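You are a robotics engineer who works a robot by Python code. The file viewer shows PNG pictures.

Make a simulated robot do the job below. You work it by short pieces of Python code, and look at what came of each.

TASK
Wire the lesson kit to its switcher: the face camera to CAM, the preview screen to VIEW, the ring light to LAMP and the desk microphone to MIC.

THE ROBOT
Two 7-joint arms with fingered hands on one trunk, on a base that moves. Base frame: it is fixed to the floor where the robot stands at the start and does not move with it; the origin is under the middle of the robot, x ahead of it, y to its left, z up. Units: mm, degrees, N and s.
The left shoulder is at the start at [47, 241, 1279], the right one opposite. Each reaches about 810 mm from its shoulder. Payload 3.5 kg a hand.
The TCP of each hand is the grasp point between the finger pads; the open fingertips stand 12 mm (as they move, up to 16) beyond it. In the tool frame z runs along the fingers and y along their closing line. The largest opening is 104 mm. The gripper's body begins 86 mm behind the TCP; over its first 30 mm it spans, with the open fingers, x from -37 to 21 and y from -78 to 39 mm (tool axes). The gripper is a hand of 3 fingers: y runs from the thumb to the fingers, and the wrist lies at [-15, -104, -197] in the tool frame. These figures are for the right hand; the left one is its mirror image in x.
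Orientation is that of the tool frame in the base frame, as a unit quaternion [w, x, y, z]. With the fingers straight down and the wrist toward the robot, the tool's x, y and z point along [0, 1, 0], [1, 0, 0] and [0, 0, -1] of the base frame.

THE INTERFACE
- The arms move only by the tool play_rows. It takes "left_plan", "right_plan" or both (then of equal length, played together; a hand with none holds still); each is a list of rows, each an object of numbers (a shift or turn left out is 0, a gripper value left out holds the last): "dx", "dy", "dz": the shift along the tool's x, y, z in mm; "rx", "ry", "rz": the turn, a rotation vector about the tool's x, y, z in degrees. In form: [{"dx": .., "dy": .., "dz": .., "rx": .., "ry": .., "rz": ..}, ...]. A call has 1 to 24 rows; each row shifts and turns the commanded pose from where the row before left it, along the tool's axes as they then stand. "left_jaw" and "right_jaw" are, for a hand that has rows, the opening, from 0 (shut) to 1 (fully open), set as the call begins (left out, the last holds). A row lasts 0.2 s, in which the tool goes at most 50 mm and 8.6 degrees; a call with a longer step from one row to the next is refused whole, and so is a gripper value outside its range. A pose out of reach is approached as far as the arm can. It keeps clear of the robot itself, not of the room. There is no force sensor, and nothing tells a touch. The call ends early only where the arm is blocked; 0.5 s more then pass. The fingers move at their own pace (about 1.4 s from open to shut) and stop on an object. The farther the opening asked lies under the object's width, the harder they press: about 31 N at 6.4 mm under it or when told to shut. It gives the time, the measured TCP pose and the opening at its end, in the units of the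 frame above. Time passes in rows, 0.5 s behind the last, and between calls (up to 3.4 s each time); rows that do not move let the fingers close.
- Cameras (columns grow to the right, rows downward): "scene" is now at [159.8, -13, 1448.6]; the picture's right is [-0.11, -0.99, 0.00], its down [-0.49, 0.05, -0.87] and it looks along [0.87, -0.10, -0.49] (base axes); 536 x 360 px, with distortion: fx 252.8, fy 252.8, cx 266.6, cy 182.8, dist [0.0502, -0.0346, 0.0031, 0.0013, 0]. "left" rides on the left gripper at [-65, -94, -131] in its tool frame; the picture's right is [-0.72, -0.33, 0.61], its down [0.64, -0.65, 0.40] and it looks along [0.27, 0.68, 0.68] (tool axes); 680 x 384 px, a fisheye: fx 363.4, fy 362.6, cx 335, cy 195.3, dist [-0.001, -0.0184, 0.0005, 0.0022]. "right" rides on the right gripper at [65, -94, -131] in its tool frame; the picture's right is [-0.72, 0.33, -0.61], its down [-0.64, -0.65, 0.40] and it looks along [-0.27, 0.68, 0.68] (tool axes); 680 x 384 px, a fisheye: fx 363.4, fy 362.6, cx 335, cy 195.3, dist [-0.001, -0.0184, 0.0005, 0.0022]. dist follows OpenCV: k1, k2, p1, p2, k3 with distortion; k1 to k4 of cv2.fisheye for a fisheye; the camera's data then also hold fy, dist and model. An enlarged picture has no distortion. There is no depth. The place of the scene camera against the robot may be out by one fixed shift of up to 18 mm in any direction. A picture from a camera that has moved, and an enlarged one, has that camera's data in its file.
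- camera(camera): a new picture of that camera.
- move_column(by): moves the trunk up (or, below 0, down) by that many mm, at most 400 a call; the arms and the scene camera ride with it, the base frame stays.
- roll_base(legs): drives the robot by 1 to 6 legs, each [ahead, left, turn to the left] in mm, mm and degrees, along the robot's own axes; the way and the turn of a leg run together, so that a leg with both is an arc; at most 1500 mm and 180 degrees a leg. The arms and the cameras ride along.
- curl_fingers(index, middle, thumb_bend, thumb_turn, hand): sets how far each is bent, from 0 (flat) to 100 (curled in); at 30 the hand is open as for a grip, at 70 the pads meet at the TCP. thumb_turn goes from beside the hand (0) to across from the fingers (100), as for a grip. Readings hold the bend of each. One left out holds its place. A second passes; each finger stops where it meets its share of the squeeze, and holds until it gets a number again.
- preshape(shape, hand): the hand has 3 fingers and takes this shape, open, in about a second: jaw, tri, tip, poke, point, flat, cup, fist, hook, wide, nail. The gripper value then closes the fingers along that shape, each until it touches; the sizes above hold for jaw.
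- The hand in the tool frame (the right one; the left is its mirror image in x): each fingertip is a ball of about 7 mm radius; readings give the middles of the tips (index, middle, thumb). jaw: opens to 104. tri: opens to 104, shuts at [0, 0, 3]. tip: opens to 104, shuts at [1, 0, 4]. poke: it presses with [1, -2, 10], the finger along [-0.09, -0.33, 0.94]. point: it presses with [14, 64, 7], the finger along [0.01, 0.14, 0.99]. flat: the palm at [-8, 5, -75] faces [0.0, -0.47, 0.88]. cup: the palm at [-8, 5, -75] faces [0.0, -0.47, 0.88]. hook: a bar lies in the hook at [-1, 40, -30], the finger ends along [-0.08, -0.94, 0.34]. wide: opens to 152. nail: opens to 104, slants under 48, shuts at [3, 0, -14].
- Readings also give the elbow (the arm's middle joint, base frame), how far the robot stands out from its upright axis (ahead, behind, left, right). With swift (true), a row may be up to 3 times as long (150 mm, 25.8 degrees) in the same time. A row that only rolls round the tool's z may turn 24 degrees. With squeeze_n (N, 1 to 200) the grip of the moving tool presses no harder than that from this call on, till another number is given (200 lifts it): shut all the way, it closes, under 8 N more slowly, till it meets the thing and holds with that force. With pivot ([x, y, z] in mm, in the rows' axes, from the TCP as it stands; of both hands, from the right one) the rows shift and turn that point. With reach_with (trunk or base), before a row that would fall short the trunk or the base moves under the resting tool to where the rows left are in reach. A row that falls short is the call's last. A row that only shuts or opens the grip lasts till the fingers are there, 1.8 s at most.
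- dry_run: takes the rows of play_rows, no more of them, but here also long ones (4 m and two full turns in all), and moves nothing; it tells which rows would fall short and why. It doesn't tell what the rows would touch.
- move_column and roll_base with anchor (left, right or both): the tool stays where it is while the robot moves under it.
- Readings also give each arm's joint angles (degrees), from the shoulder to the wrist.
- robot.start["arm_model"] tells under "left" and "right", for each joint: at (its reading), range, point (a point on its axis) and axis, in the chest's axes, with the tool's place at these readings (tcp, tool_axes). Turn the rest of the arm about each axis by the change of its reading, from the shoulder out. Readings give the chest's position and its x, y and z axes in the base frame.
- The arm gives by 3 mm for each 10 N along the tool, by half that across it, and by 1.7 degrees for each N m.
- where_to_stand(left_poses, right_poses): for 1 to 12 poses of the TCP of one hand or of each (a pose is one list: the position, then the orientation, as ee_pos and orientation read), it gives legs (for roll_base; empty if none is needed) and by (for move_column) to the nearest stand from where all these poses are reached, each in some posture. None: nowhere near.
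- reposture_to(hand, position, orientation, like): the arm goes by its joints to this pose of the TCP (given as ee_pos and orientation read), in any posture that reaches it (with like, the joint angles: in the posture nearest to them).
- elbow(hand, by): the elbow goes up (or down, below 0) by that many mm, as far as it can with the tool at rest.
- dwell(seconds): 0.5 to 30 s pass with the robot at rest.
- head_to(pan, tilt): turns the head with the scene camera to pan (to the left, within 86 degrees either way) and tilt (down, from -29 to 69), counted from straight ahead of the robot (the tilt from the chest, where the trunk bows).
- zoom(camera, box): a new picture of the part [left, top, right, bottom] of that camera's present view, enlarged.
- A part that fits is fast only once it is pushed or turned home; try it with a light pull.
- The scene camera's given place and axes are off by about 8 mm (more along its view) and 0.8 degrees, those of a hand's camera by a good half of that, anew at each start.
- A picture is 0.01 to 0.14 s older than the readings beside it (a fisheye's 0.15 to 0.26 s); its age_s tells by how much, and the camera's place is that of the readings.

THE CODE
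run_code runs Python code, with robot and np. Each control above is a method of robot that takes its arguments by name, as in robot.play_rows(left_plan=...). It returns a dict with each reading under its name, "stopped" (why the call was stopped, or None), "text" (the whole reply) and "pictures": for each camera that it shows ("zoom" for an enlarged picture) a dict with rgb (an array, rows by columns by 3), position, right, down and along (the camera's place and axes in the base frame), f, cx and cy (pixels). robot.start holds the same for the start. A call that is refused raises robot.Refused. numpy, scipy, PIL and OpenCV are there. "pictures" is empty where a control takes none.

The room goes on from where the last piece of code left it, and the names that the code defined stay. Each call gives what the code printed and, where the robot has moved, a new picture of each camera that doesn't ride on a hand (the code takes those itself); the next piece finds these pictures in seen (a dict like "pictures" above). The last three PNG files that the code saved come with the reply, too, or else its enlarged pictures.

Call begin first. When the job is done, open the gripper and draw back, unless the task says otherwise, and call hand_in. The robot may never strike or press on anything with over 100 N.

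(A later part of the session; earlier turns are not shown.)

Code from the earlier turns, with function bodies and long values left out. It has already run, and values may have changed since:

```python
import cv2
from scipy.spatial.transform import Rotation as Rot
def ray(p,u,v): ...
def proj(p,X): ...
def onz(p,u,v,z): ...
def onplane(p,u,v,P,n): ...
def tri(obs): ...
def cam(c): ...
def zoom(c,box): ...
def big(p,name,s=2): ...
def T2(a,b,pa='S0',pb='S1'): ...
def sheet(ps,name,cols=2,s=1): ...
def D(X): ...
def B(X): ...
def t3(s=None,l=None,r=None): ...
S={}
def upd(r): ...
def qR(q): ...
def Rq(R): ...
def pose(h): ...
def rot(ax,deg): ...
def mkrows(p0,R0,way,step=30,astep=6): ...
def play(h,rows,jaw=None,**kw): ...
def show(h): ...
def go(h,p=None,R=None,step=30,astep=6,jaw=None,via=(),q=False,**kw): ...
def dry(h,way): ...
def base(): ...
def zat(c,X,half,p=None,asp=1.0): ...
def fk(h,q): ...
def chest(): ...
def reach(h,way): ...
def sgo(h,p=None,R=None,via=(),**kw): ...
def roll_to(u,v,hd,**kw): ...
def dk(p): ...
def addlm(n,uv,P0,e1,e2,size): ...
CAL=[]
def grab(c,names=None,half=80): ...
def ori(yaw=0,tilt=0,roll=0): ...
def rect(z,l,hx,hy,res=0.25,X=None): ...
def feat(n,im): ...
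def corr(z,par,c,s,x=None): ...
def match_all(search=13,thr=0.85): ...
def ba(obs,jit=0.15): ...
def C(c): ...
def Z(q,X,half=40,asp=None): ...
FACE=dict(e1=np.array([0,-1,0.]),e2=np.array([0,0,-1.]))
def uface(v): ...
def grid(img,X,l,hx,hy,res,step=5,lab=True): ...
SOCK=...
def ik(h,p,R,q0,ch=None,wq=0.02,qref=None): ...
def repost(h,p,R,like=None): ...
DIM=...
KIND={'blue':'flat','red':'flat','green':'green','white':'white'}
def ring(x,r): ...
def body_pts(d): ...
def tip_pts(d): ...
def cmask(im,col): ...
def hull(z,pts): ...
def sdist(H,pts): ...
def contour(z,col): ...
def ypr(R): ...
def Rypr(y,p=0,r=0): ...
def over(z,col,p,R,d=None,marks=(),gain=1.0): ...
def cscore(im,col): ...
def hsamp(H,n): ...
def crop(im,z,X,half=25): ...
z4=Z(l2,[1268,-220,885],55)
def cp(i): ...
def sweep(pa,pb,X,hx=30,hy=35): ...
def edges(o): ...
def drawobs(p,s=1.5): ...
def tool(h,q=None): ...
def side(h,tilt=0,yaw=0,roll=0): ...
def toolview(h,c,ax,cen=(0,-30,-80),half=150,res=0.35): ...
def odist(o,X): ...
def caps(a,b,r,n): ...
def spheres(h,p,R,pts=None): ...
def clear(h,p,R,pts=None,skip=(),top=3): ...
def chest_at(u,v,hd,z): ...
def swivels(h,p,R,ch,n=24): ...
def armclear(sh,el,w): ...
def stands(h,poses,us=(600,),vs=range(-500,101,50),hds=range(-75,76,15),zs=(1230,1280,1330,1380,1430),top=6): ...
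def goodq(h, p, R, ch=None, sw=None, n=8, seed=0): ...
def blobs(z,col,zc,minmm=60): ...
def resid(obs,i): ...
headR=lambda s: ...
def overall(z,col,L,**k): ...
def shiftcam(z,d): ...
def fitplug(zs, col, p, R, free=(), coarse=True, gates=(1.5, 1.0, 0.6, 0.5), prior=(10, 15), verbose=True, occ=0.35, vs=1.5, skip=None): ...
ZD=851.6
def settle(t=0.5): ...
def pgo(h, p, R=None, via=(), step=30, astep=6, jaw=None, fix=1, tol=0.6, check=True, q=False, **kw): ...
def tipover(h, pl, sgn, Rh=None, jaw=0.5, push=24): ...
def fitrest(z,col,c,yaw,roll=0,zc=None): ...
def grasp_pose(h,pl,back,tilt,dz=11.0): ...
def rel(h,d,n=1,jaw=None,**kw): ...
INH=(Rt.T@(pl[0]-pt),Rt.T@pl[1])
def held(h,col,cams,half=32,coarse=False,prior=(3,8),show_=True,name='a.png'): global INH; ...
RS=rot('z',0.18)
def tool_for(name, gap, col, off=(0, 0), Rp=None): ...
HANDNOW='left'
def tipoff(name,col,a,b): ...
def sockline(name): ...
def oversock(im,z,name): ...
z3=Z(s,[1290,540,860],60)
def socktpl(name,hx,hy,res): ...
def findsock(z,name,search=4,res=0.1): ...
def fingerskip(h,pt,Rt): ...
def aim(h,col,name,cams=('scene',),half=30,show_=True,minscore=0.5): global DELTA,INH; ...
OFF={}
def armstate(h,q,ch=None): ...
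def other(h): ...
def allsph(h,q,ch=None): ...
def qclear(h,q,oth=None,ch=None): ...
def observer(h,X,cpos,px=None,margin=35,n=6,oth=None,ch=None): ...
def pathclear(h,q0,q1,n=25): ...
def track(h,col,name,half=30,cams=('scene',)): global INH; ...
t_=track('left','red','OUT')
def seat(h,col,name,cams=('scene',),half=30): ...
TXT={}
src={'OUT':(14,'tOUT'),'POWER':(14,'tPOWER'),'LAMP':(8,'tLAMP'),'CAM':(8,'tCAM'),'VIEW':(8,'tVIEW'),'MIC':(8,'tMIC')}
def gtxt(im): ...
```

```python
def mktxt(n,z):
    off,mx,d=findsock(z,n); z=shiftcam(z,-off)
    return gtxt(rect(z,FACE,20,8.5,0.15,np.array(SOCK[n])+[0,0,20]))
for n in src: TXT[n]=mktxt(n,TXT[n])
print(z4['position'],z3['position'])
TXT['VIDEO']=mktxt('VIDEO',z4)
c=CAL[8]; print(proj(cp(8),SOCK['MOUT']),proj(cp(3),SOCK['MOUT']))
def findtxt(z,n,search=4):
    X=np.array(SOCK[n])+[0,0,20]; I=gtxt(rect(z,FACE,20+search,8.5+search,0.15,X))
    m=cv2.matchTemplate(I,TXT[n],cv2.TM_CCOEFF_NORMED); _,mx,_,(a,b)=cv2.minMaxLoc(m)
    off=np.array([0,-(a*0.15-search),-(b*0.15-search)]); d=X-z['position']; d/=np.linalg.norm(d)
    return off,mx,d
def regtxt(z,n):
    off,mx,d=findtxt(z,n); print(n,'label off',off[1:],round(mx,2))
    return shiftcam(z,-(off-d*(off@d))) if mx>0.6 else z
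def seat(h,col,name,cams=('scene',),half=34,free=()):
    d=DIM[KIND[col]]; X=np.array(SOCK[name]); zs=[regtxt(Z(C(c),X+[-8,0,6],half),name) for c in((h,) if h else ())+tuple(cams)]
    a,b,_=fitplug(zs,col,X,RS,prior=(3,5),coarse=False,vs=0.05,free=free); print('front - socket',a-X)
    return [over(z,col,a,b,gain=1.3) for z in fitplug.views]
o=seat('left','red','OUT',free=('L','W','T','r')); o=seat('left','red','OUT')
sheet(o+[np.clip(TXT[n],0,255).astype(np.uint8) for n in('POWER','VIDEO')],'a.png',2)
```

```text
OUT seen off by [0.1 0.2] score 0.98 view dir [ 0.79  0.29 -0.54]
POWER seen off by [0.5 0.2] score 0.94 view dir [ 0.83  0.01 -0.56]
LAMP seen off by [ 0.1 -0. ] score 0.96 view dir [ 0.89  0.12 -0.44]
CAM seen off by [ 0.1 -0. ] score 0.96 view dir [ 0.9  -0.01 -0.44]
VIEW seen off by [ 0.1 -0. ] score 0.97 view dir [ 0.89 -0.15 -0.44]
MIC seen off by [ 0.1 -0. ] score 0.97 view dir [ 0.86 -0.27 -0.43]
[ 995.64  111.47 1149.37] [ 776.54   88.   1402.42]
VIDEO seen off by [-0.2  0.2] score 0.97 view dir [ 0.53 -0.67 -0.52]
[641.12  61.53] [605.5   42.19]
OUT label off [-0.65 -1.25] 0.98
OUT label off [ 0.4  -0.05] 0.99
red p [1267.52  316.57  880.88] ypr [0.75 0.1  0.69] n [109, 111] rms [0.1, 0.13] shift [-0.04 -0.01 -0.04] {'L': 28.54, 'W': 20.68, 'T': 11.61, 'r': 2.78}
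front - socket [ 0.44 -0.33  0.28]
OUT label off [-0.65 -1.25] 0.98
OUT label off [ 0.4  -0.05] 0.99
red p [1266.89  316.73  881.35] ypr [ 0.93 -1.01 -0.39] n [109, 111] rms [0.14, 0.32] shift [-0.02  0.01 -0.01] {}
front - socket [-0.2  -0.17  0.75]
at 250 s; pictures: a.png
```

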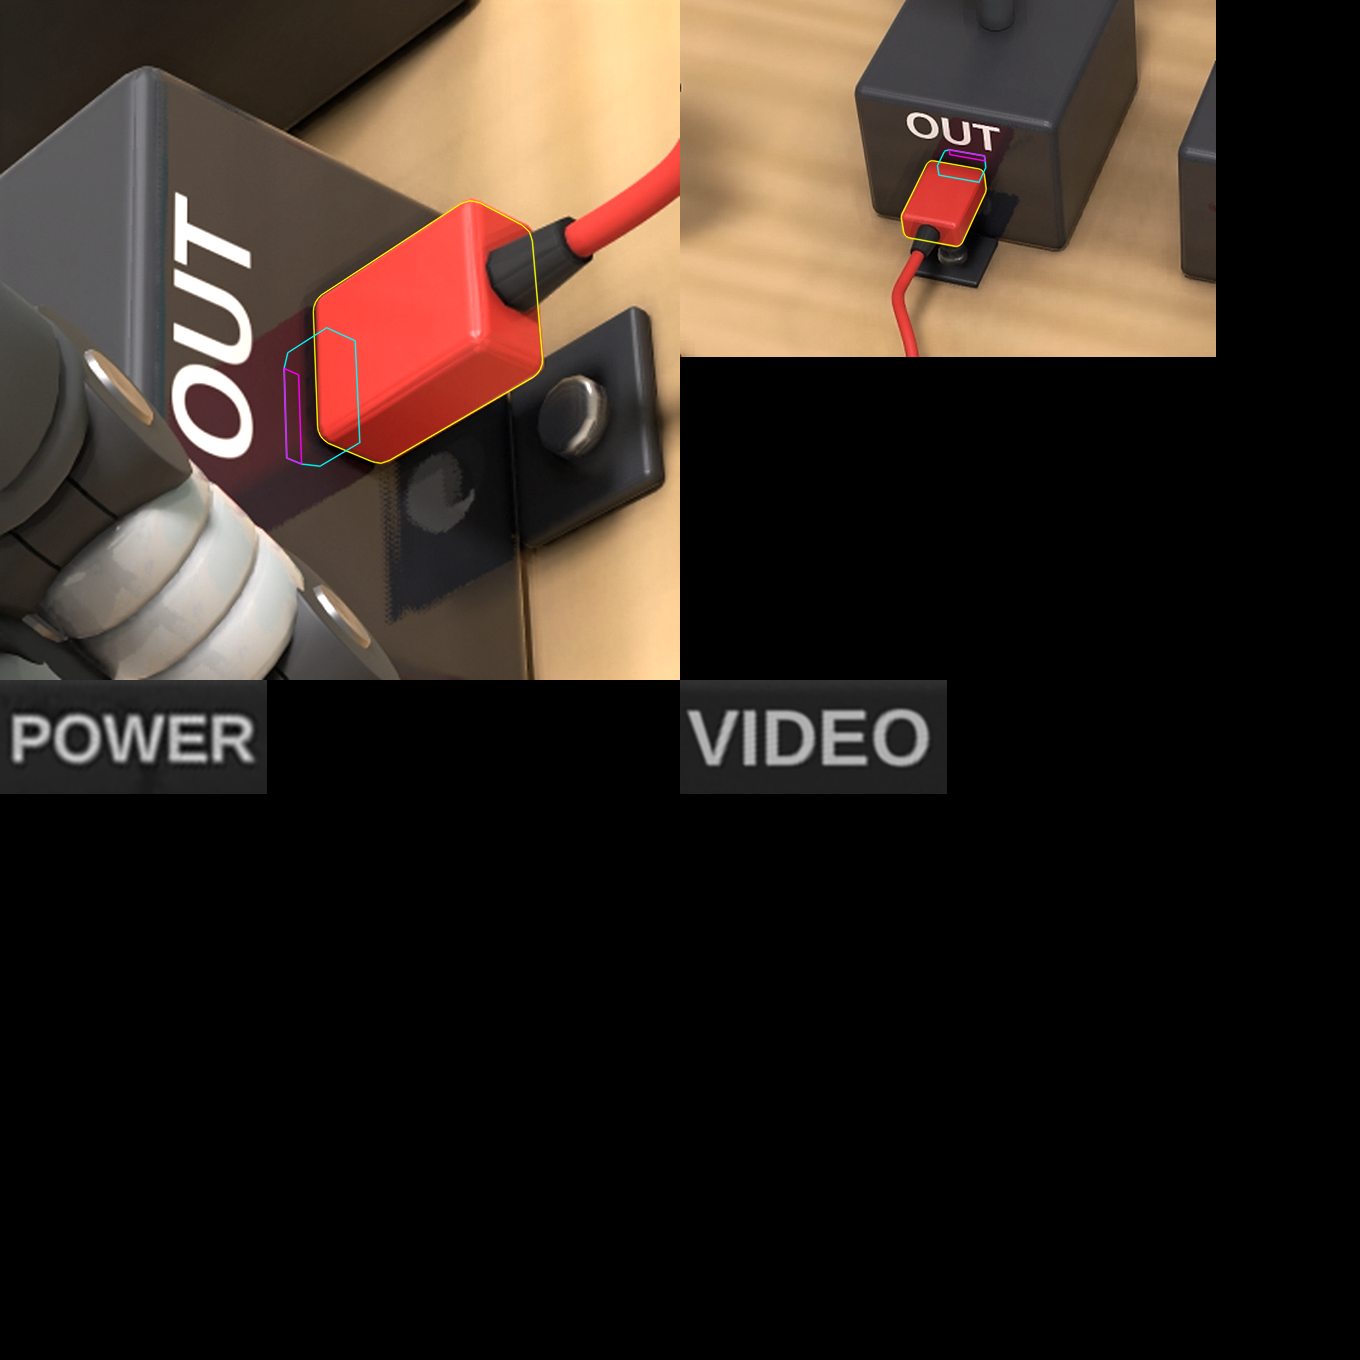

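```python
DIM['flat'].update(L=28,W=20.3,T=11.2,r=2.3)
sgo('left',[1235,555,930],side('left',10,65),step=20); settle(1)
l=C('left'); s=C('scene'); zl=Z(l,[1280,530,860],50); zs=Z(s,[1280,530,860],50)
bl=blobs(zl,'red',860); print(bl)
def fitany(z,col,c,yaw,z2=None):
    best=None
    for roll in(0,90,-30,30,-60,60):
        hz=abs(np.sin(np.radians(roll)))*7.85+abs(np.cos(np.radians(roll)))*3.3+2.3
        a,b=fitrest(z,col,c,yaw,roll,ZD+hz) if False else quiet(fitrest,z,col,c,yaw,roll,ZD+hz)
        Sc=cscore(z['rgb'],col)-0.45; k=np.zeros(Sc.shape,np.uint8); cv2.fillConvexPoly(k,np.round(hull(z,a+body_pts(DIM['flat'])@b.T)*16).astype(np.int32),255,cv2.LINE_AA,4)
        sc=(k*Sc).sum()/255
        if best is None or sc>best[0]: best=(sc,a,b)
    return fitplug([z]+([z2] if z2 else []),col,best[1],best[2],coarse=False,prior=(1.5,10))
import io,contextlib
def quiet(f,*a,**k):
    with contextlib.redirect_stdout(io.StringIO()): return f(*a,**k)
pl=fitany(zl,'red',bl[0][0],60)
sheet([over(zl,'red',*pl[:2]),over(zs,'red',*pl[:2])],'a.png',2)
```

```text
left tcp [1235.22  556.47  932.  ] y [ 0.9  -0.43  0.  ] z [ 0.08  0.16 -0.98] w 32.4 elbow [ 866.58  500.02 1102.6 ] wrist [1131.98  582.69 1128.23] q [-17.0, 47.4, 51.1, 77.9, 62.9, -64.9, -43.8]
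[(array([1284.73,  541.88,  860.  ]), np.float64(43.71080226595976))]
red p [1288.78  554.62  860.17] ypr [70.89 -0.38 88.09] n [109] rms [0.06] shift [] {}
at 252 s; pictures: scene, a.png
```

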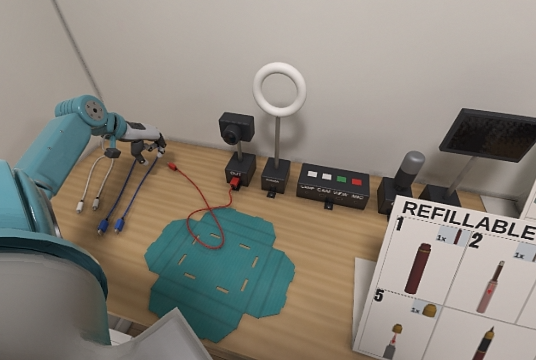

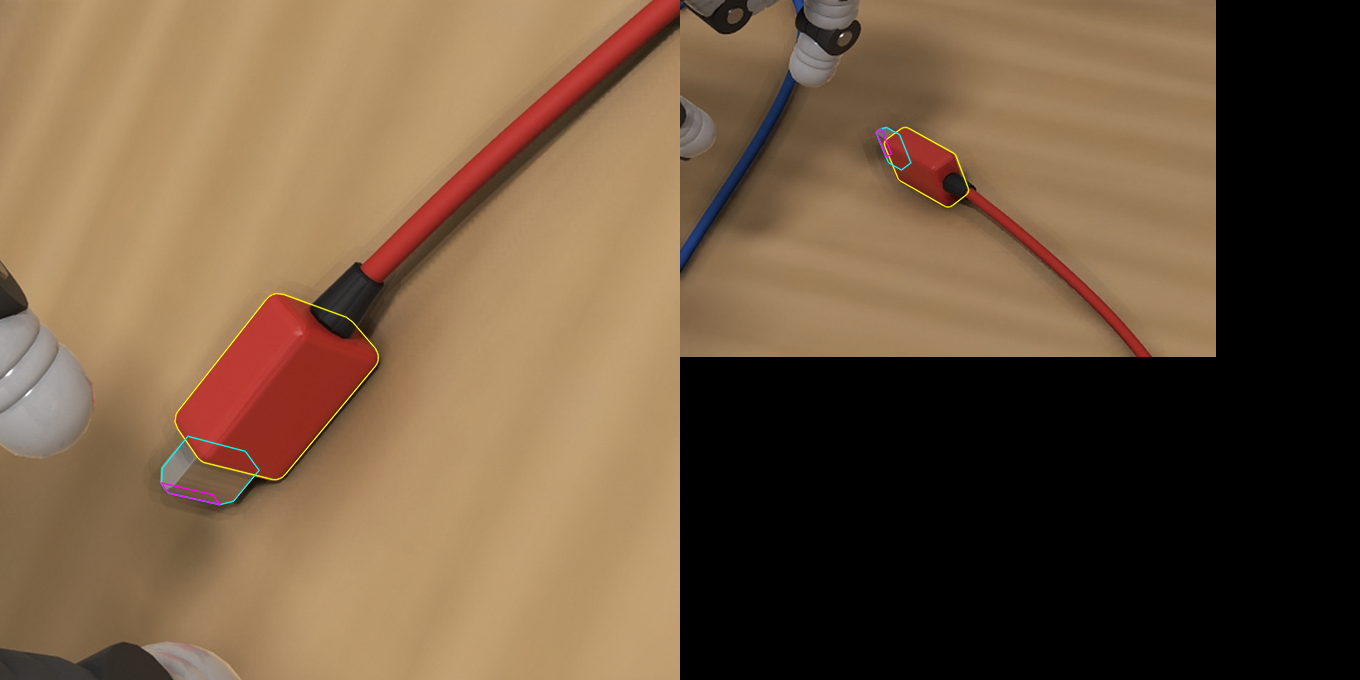

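```python
pl=fitrest(zl,'red',bl[0][0],71,90)
tipover('left',pl,-1,push=27)
def lookat_rest(h,col,c,yaw,half=45):
    l=C(h); zl=Z(l,[c[0],c[1],858],half); bl=blobs(zl,col,858); bl.sort(key=lambda b:np.linalg.norm(b[0][:2]-c[:2]))
    pl=fitany(zl,col,bl[0][0],yaw) if KIND[col]=='flat' else fitrest(zl,col,bl[0][0],yaw)
    return pl,zl
p,R=pl; c=p-R[:,0]*14
pl,zl=lookat_rest('left','red',c+[-14,4,0],71)
sheet([over(zl,'red',*pl[:2]),Z(C('scene'),c,60)],'a.png',2)
```

```text
red rest [1287.53  554.44  861.75] 69.5
left at [1264.79  547.34  900.7 ] err [ 1.45  0.12 -0.6 ] [ 0.34 -0.03 -0.13] w 50.5 elbow [ 920.  483. 1114.] q [ -2.  52.  41.  57.  68. -64. -46.]
left at [1266.74  547.42  875.21] err [-0.5   0.05 -0.11] [-0.07 -0.22 -0.02] w 50.5 elbow [ 926.  479. 1107.] q [  1.  51.  38.  52.  68. -62. -50.]
left at [1242.78  557.88  874.45] err [-1.83 -0.95  0.65] [-0.2   0.28 -0.  ] w 50.5 elbow [ 898.  487. 1100.] q [ -7.  49.  45.  58.  69. -62. -50.]
left at [1242.37  555.27  920.06] err [2.32 0.25 0.04] [ 0.17 -0.04  0.09] w 50.5 elbow [ 895.  498. 1111.] q [-11.  51.  48.  65.  69. -67. -43.]
red p [1272.66  560.24  855.33] ypr [71.01 -1.77  3.11] n [110] rms [0.07] shift [] {}
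at 260 s; pictures: scene, a.png
```

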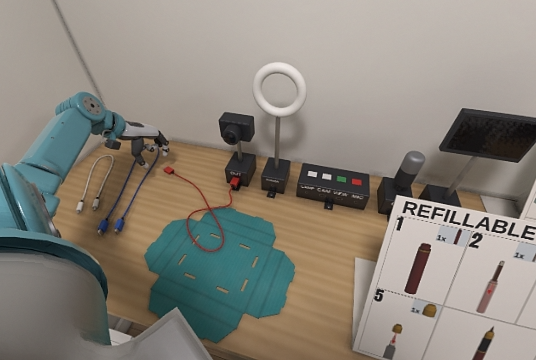

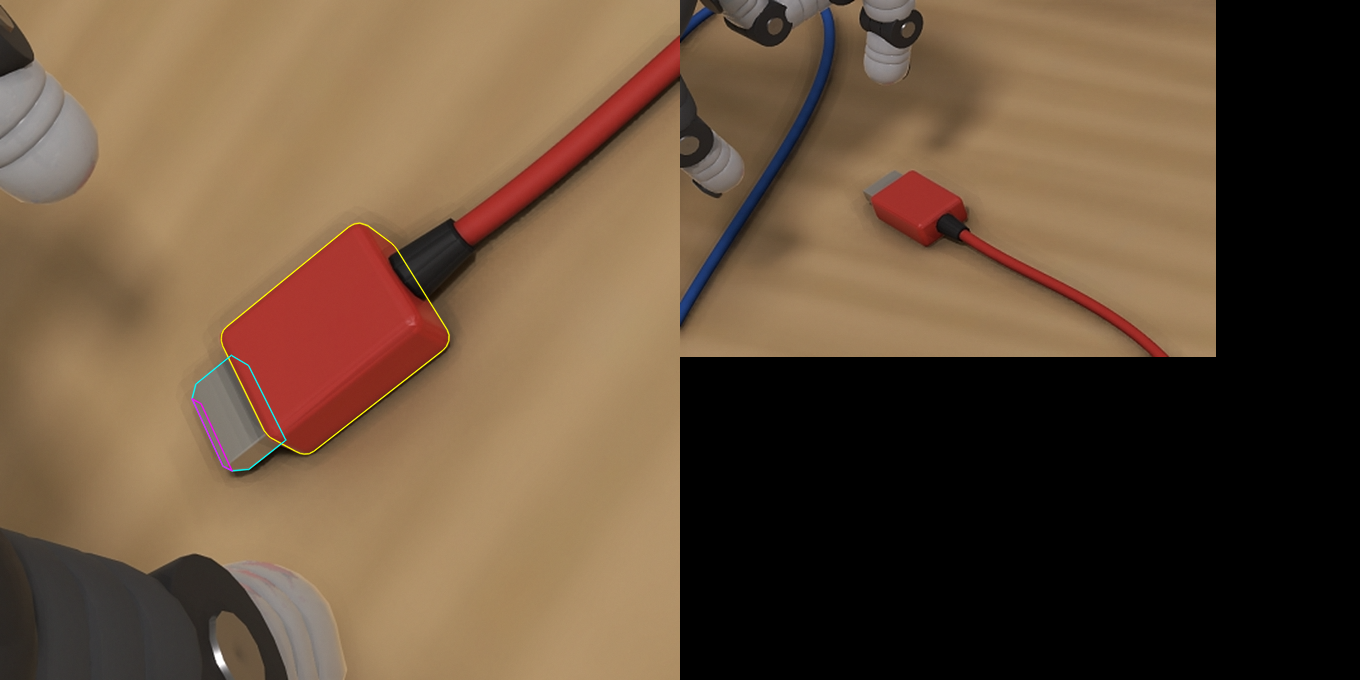

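```python
def pick(h,col,pl,back=16,tilt=20,jaw=None,lift=40,up=0.5,Rh=None):
    global INH,HANDNOW
    HANDNOW=h; d=DIM[KIND[col]]; wd=d.get('W',d.get('D')); jaw=jaw or (wd+12)/100
    g,Rh=grasp_pose(h,pl,back,tilt)
    pgo(h,g+[0,0,24],Rh,jaw=jaw,q=True)
    l=C(h); a1=Z(l,g,40); c=pl[0]-pl[1][:,0]*d['L']/2; pl2=fitrest(a1,col,c,ypr(pl[1])[0])
    if np.linalg.norm(pl2[0]-pl[0])<3.5: pl=((pl2[0]+pl[0])/2,pl[1])
    g,Rh=grasp_pose(h,pl,back,tilt)
    pgo(h,g+[0,0,2],Rh,step=6,q=True); p0,_=tool(h)
    tz=ZD+8.5; rel(h,[0,0,tz-p0[2]],n=3); settle(); zc=tool(h)[0][2]; print('contact tcp z',zc-ZD)
    rel(h,[0,0,zc-tz+up]); settle(); p0,_=tool(h); print('at',p0-g)
    play(h,[dict(dx=0)],jaw=0.0); settle()
    rel(h,[0,0,lift],n=5); settle(); print('w',S[h+'_width'],S[h+'_fingertips'])
    l=C(h); pt,Rt=tool(h,l); a2=Z(l,pt,35); R0=Rypr(ypr(pl[1])[0]); p1=pl[0]+pt-p0
    r_=fitplug([a2],col,p1,R0,prior=(1.5,8),skip=fingerskip(h,pt,Rt))
    INH=(Rt.T@(r_[0]-pt),Rt.T@r_[1]); print('in hand',INH[0])
    sheet([over(a1,col,*pl2),over(a2,col,*r_[:2])],'a.png',2)
pl=fitrest(zl,'red',pl[0]-pl[1][:,0]*14,71)
pick('left','red',pl)
```

```text
red rest [1271.28  560.05  857.2 ] 70.2
red rest [1271.63  559.48  857.2 ] 68.4
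contact tcp z 9.803113921330464
at [-0.36  0.54 -1.11]
w 14.2 [[-1.1, 13.1, 4.5], [8.4, -3.3, -59.5], [0.0, -17.5, 2.4]]
red p [1271.    561.59  895.35] ypr [70.77 -1.17  4.26] n [51] rms [0.12] shift [] {}
in hand [15.39 -1.5  12.08]
at 272 s; pictures: scene, a.png
```

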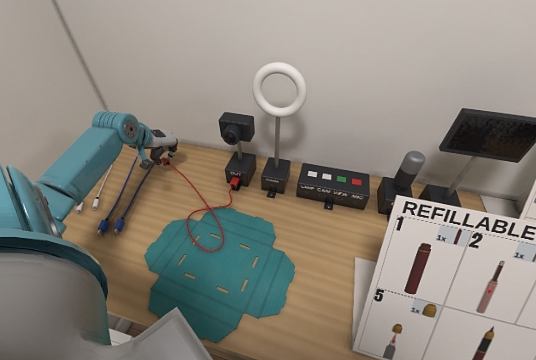

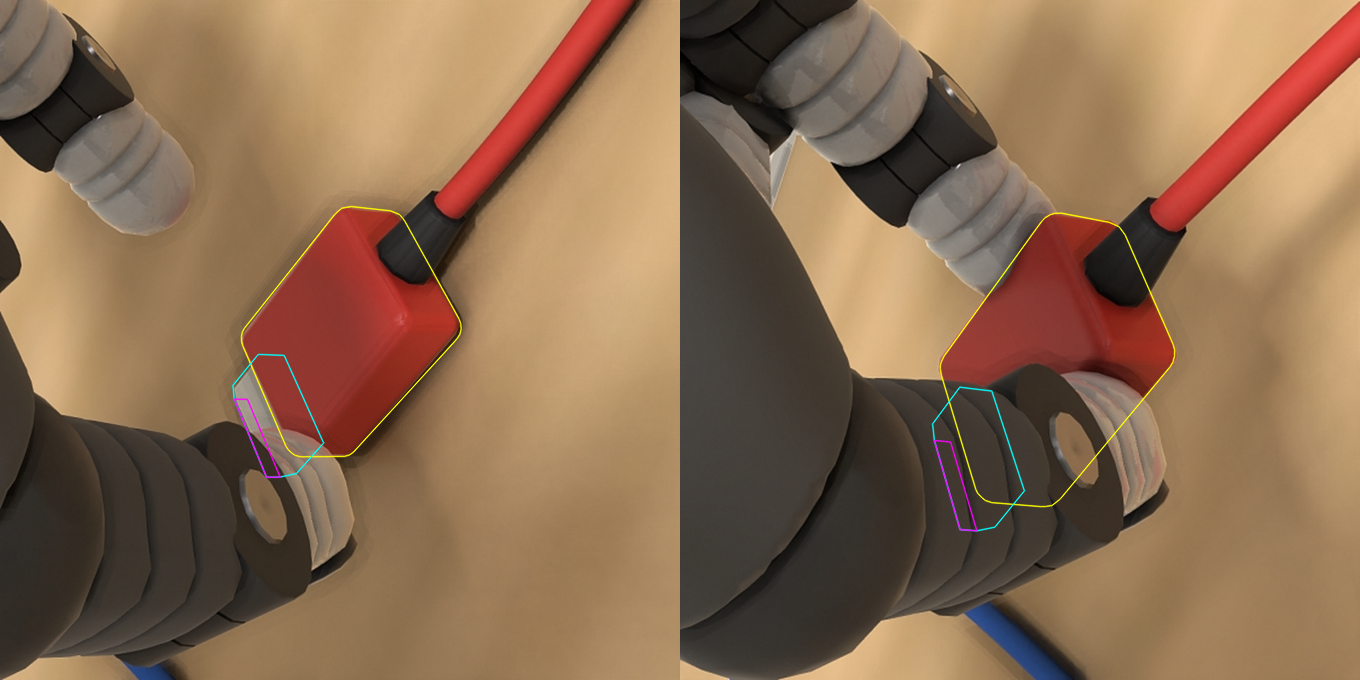

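```python
pt,Rt=tool_for('CAM',45,'red'); print(pt,clear('left',*tool_for('CAM',-9,'red')))
sgo('left',[1060,200,1000],side('left',10,0),via=[([1180,470,990],side('left',20,45)),([1080,330,1020],side('left',10,15))],step=18,astep=4); settle()
upd(robot.head_to(pan=30,tilt=48)); s=C('scene'); z1=Z(s,[1120,250,880],220)
pgo('left',pt,Rt,via=[([1060,90,950],side('left',15,0)),([1130,66,910],Rt)],step=15,astep=4)
s=C('scene'); z2=Z(s,[1150,200,870],220); l=C('left')
sheet([z1,z2,l],'a.png',2,1.3)
```

```text
[1195.46   62.58  887.13] [(13, 'switcher', 'fing'), (14, 'switcher', 'thumb'), (39, 'desk', 'thumb')]
left tcp [1057.72  199.1   998.9 ] y [ 0. -1. -0.] z [ 0.18  0.   -0.98] w 15.4 elbow [ 869.61  515.56 1125.7 ] wrist [1036.9   302.99 1195.43] q [-24.2, 54.6, 26.1, 137.6, 76.1, -71.3, -36.6]
left at [1195.38   62.73  888.23] err [ 0.07 -0.16 -1.1 ] [-0.1   0.01  0.05] w 15.5 elbow [ 956.  389. 1058.] q [ 18.  40. -20.  98.  58. -55. -49.]
at 286 s; pictures: scene, a.png
```

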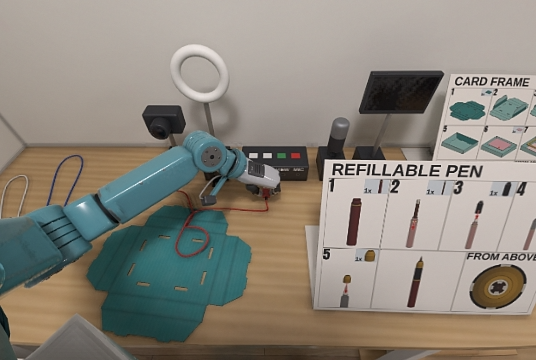

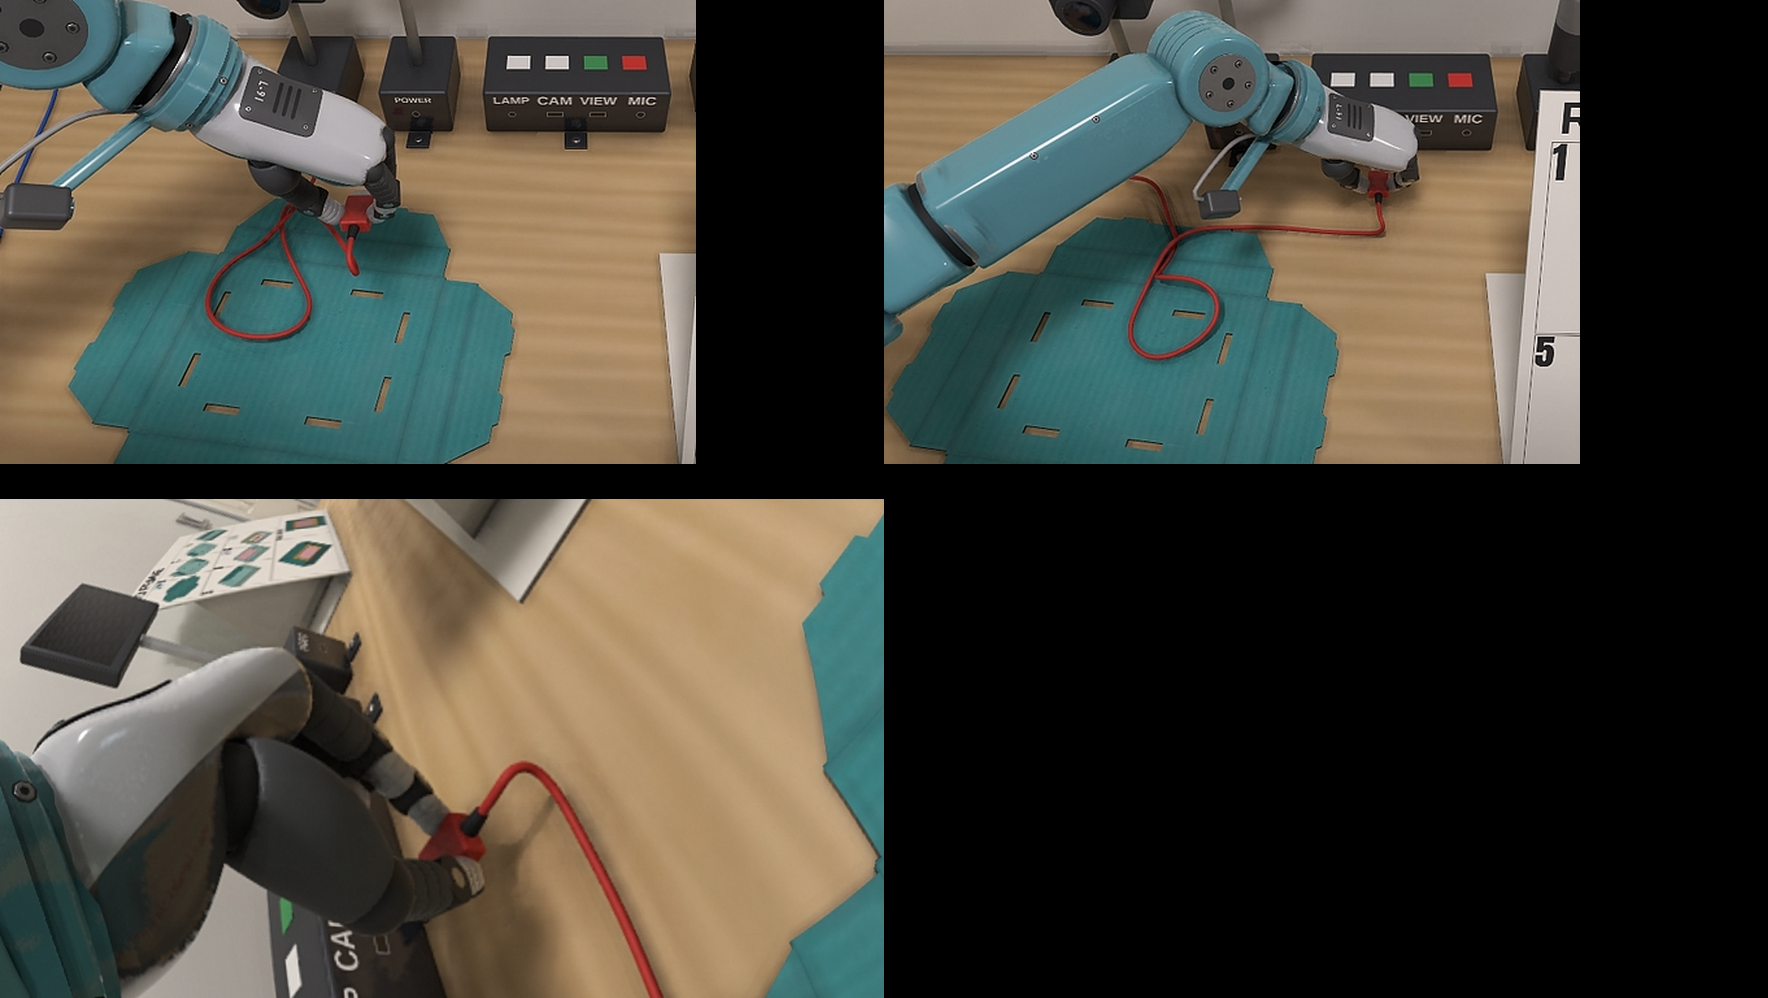

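```python
def aim(h,col,name,cams=('scene',),half=30,regs=None,minscore=0.55):
    global INH
    l=C(h); pt,Rt=tool(h,l); p0=pt+Rt@INH[0]; R0=Rt@INH[1]; X=p0-R0[:,0]*8; zs=[];ks=[]
    for c in (h,)+tuple(cams):
        q=l if c==h else C(c); rn=(regs or {}).get(c,name); zk=Z(q,np.array(SOCK[rn])+[0,0,6],half); off,mx,d=findsock(zk,rn); off=off-d*(off@d)
        if mx<minscore: off=OFF.get(c,np.zeros(3)); print('  kept',off)
        OFF[c]=off; zs.append(shiftcam(Z(q,X,half),-off)); ks.append(oversock(zk['rgb'].copy(),shiftcam(zk,-off),rn))
    a,b,_=fitplug(zs,col,p0-OFF[h],R0,prior=(3,6),coarse=False,vs=0.25,skip=fingerskip(h,pt-OFF[h],Rt)); vs=fitplug.views
    new=(Rt.T@(a+OFF[h]-pt),Rt.T@b); print('in hand',new[0],'change',new[0]-INH[0],np.degrees(Rot.from_matrix(b@R0.T).as_rotvec())); INH=new
    e=tipoff(name,col,a,b)
    sheet([over(z,col,a,b,gain=1.3) for z in vs]+ks,'a.png',len(vs),1 if len(vs)<3 else 0.8)
    return e
settle(0.5)
aim('left','red','CAM',regs={'scene':'MIC'})
```

```text
CAM seen off by [-0.4  0.8] score 0.68 view dir [ 0.77 -0.45 -0.45]
MIC seen off by [ 0.5 -0.2] score 0.97 view dir [ 0.69 -0.12 -0.72]
red p [1214.4    62.94  880.38] ypr [-2.37  1.95 -2.79] n [46, 47] rms [0.11, 0.26] shift [-0.35 -0.11 -0.26] {}
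in hand [15.81 -0.45 12.98] change [0.42 1.05 0.9 ] [-2.84  2.02 -2.46]
tip - socket [-44.51  -1.13  -0.43] ypr [-2.37  1.95 -2.79]
at 287 s; pictures: scene, a.png
```

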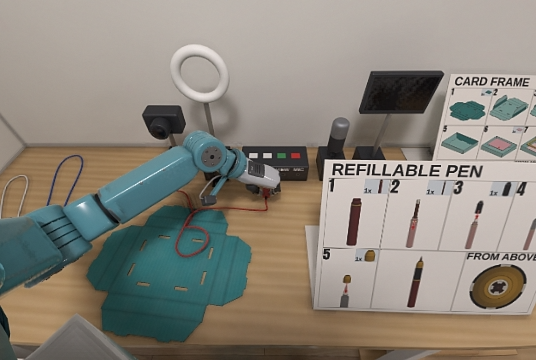

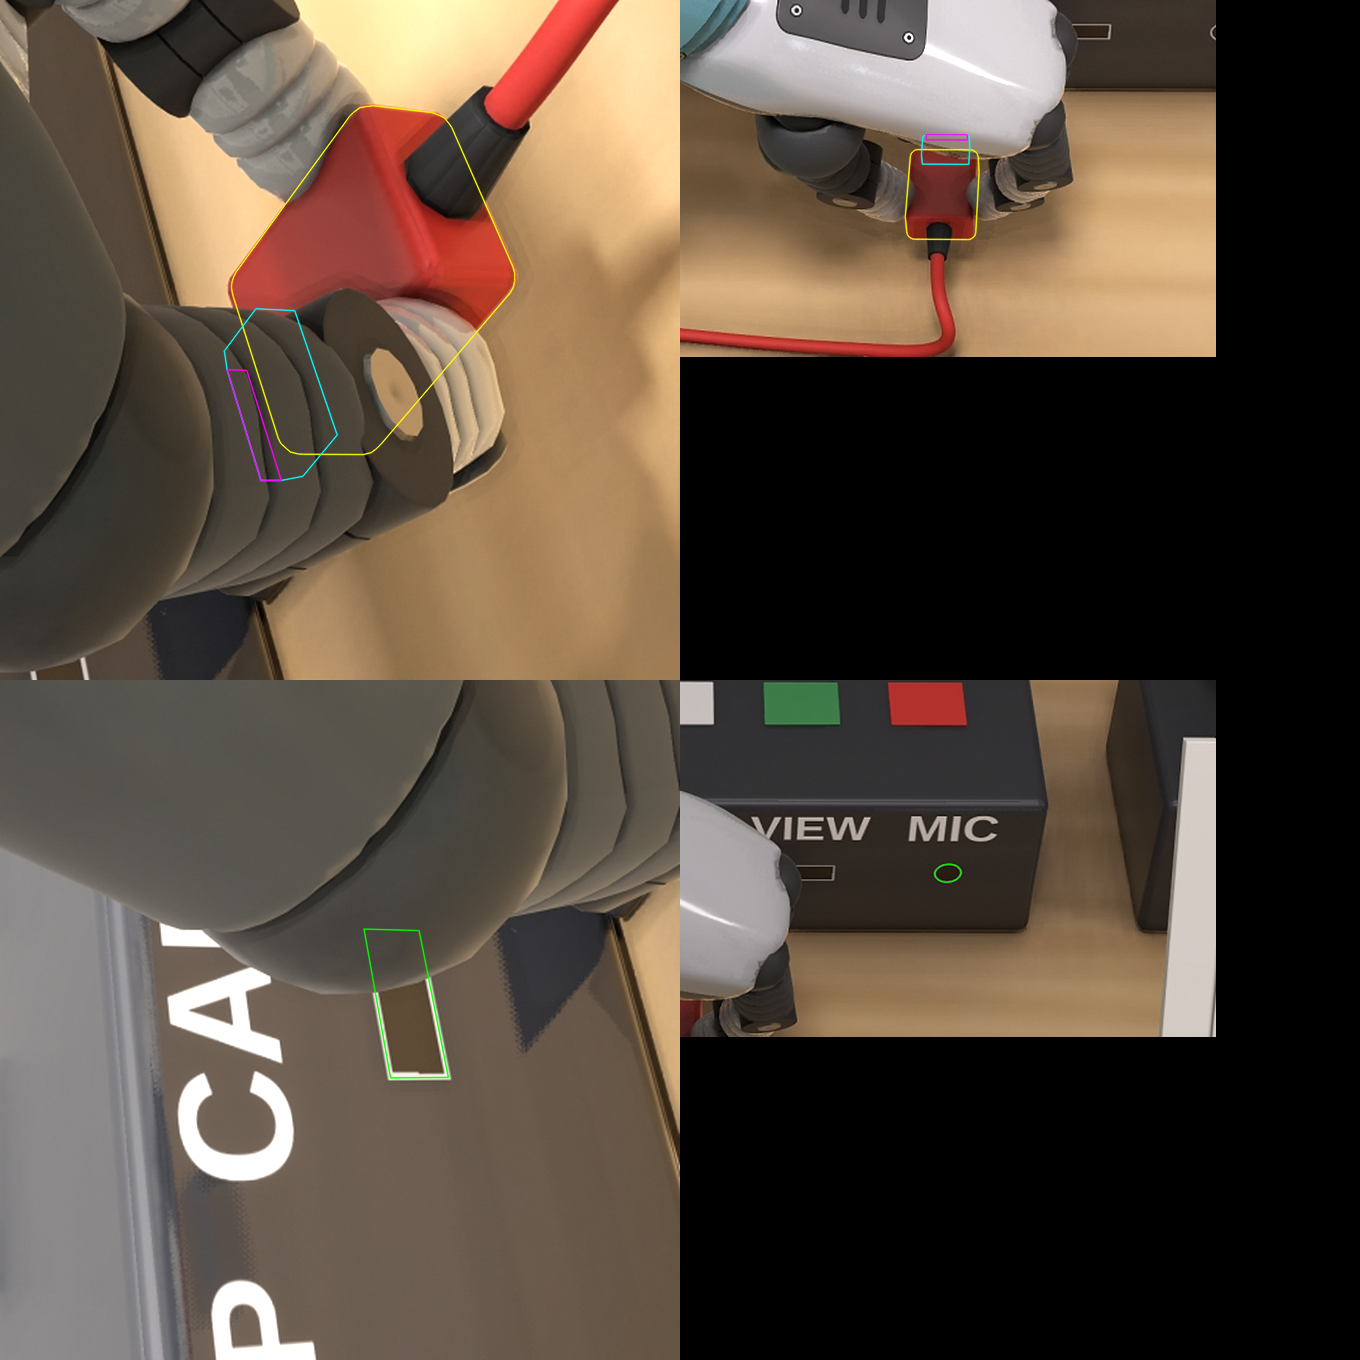

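```python
pt,Rt=tool_for('CAM',4,'red'); pgo('left',pt+OFF['left'],Rt,step=6,fix=1,tol=0.5); settle(0.5)
e=aim('left','red','CAM',regs={'scene':'MIC','left':'LAMP'})
```

```text
left at [1236.22   62.11  889.39] err [-0.53  0.05 -1.6 ] [-0.27  0.02  0.01] w 16.1 elbow [ 978.  363. 1062.] q [ 25.  38. -22.  91.  54. -56. -49.]
LAMP seen off by [0.5 0.7] score 0.94 view dir [ 0.78 -0.26 -0.57]
MIC seen off by [ 0.5 -0.2] score 0.97 view dir [ 0.69 -0.12 -0.72]
red p [1253.54   63.37  882.19] ypr [ 4.31 -0.1   0.89] n [42, 69] rms [0.15, 0.16] shift [-0.03 -0.09 -0.01] {}
in hand [14.38 -1.1  12.57] change [-1.43 -0.65 -0.4 ] [ 0.62 -0.07  4.14]
tip - socket [-5.38  0.35  1.7 ] ypr [ 4.31 -0.1   0.89]
at 290 s; pictures: scene, a.png
```

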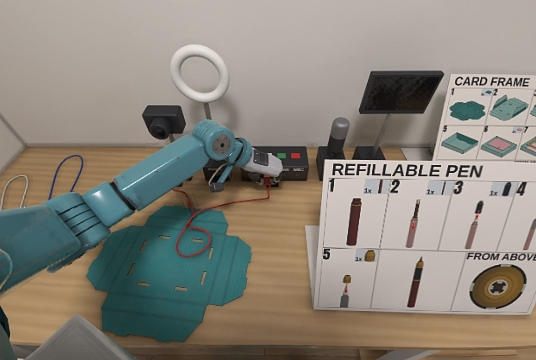

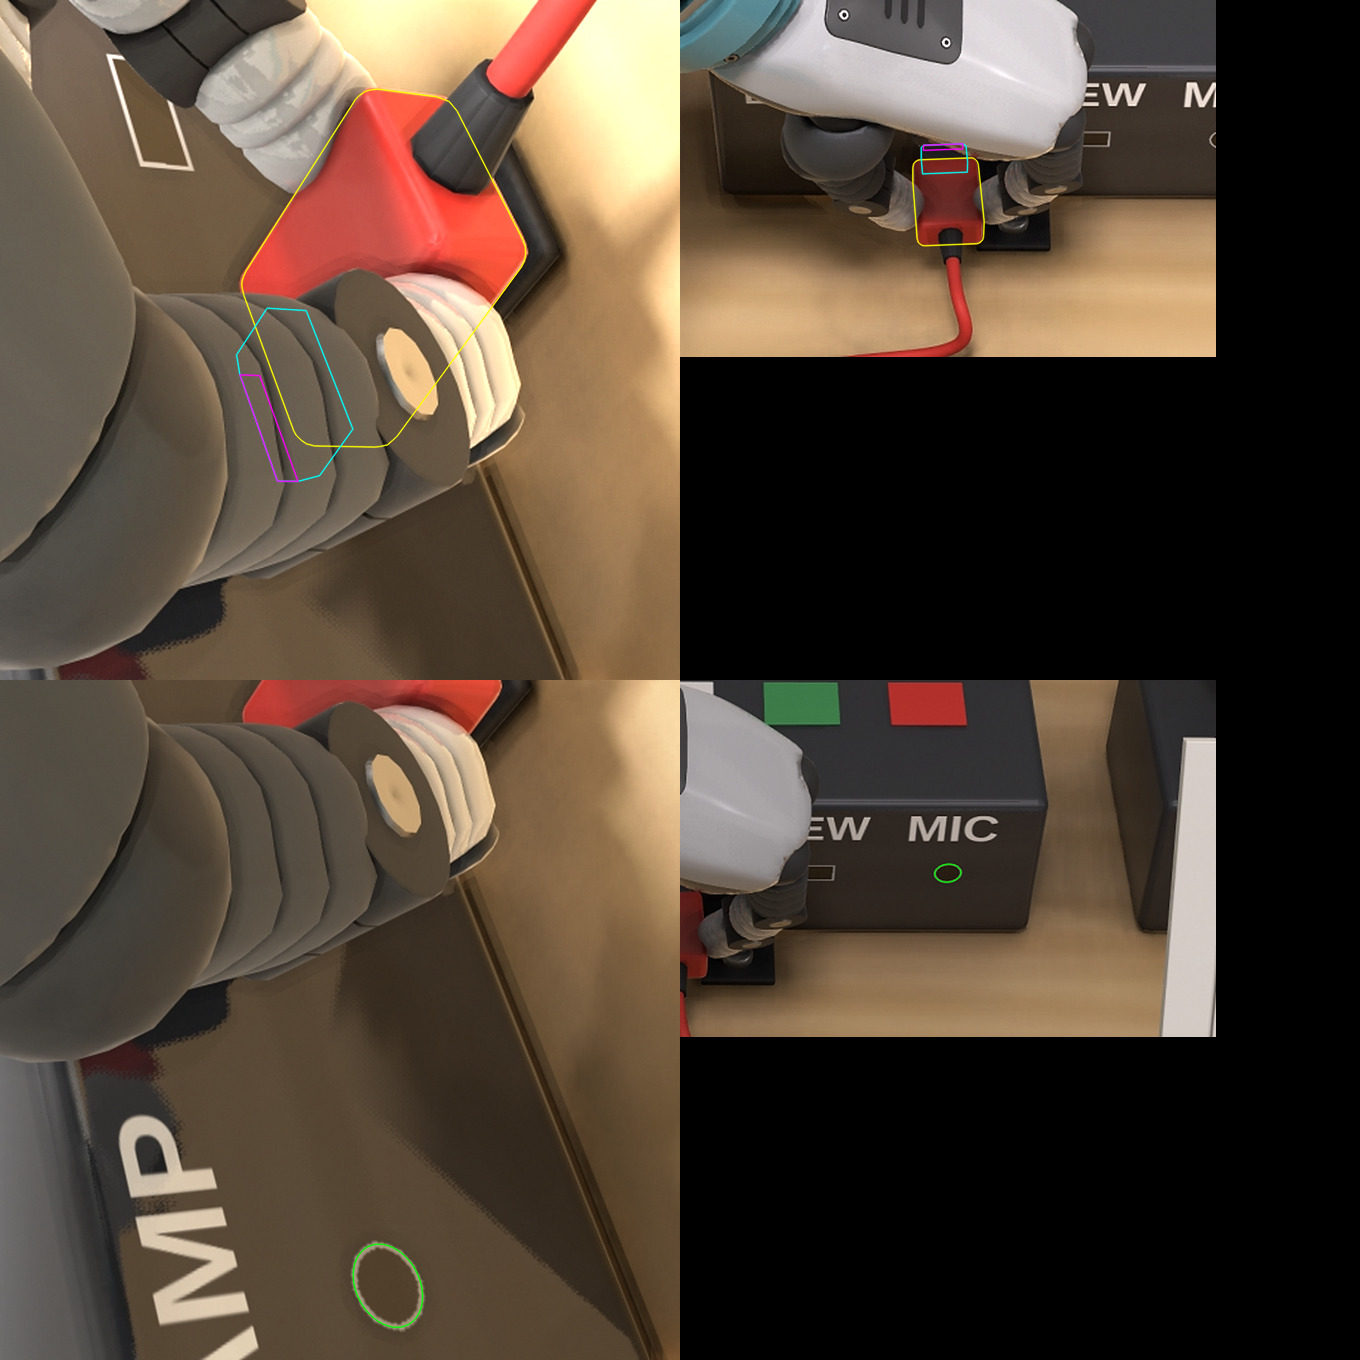

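```python
pt,Rt=tool_for('CAM',3,'red'); pgo('left',pt+OFF['left'],Rt,step=3,fix=2,tol=0.5); settle(0.5)
e=aim('left','red','CAM',regs={'scene':'MIC','left':'LAMP'})
```

```text
left at [1238.4    63.63  889.49] err [ 0.    0.15 -1.85] [ 0.3  -0.02  0.38] w 15.2 elbow [ 979.  365. 1061.] q [ 26.  38. -22.  88.  61. -56. -57.]
LAMP seen off by [-0.5 -0.4] score 0.94 view dir [ 0.74 -0.34 -0.58]
MIC seen off by [ 0.5 -0.2] score 0.97 view dir [ 0.69 -0.12 -0.72]
red p [1256.85   64.03  882.84] ypr [-0.54 -0.2  -0.15] n [45, 73] rms [0.13, 0.16] shift [-0.02 -0.05 -0.01] {}
in hand [14.59 -1.06 12.74] change [0.21 0.04 0.16] [ 0.15 -0.21 -0.34]
tip - socket [-2.04  0.24  2.37] ypr [-0.54 -0.2  -0.15]
at 294 s; pictures: scene, a.png
```

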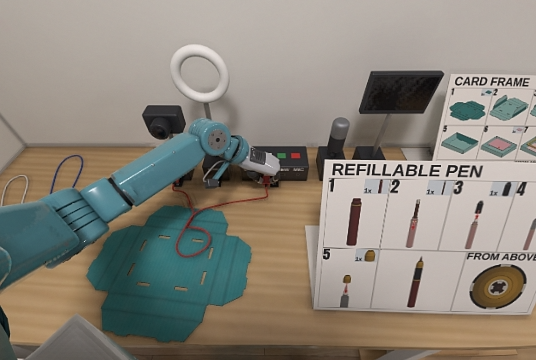

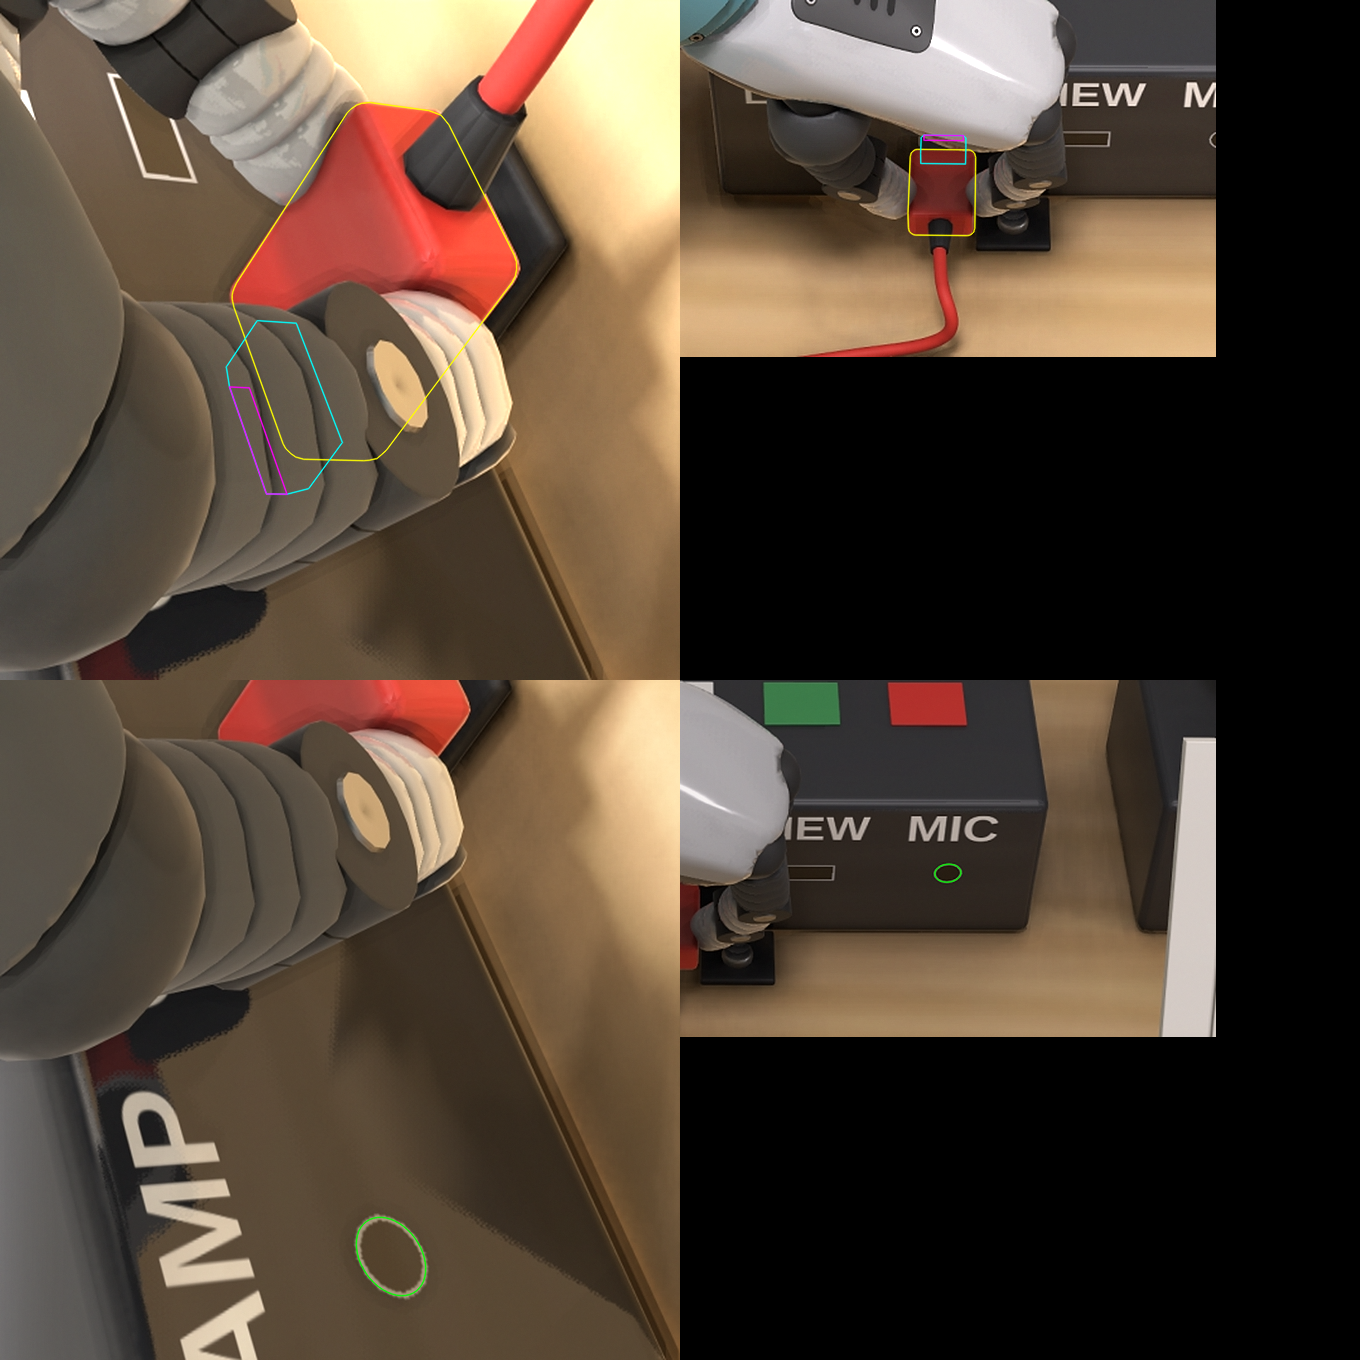

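```python
rel('left',[0,-0.2,-2.4],n=2); settle(1)
print(tool('left')[0])
e=aim('left','red','CAM',regs={'scene':'MIC','left':'LAMP'})
```

```text
[1237.72   62.76  885.02]
LAMP seen off by [-0.8 -2.7] score 0.95 view dir [ 0.76 -0.33 -0.56]
MIC seen off by [ 0.5 -0.2] score 0.97 view dir [ 0.69 -0.12 -0.72]
red p [1257.31   62.45  880.06] ypr [-2.29 -0.4   1.3 ] n [46, 62] rms [0.14, 0.2] shift [-0.18 -0.05 -0.15] {}
in hand [14.76 -0.48 12.63] change [ 0.17  0.58 -0.11] [ 1.49 -0.31 -1.87]
tip - socket [-1.59 -1.6  -0.37] ypr [-2.29 -0.4   1.3 ]
at 296 s; pictures: scene, a.png
```

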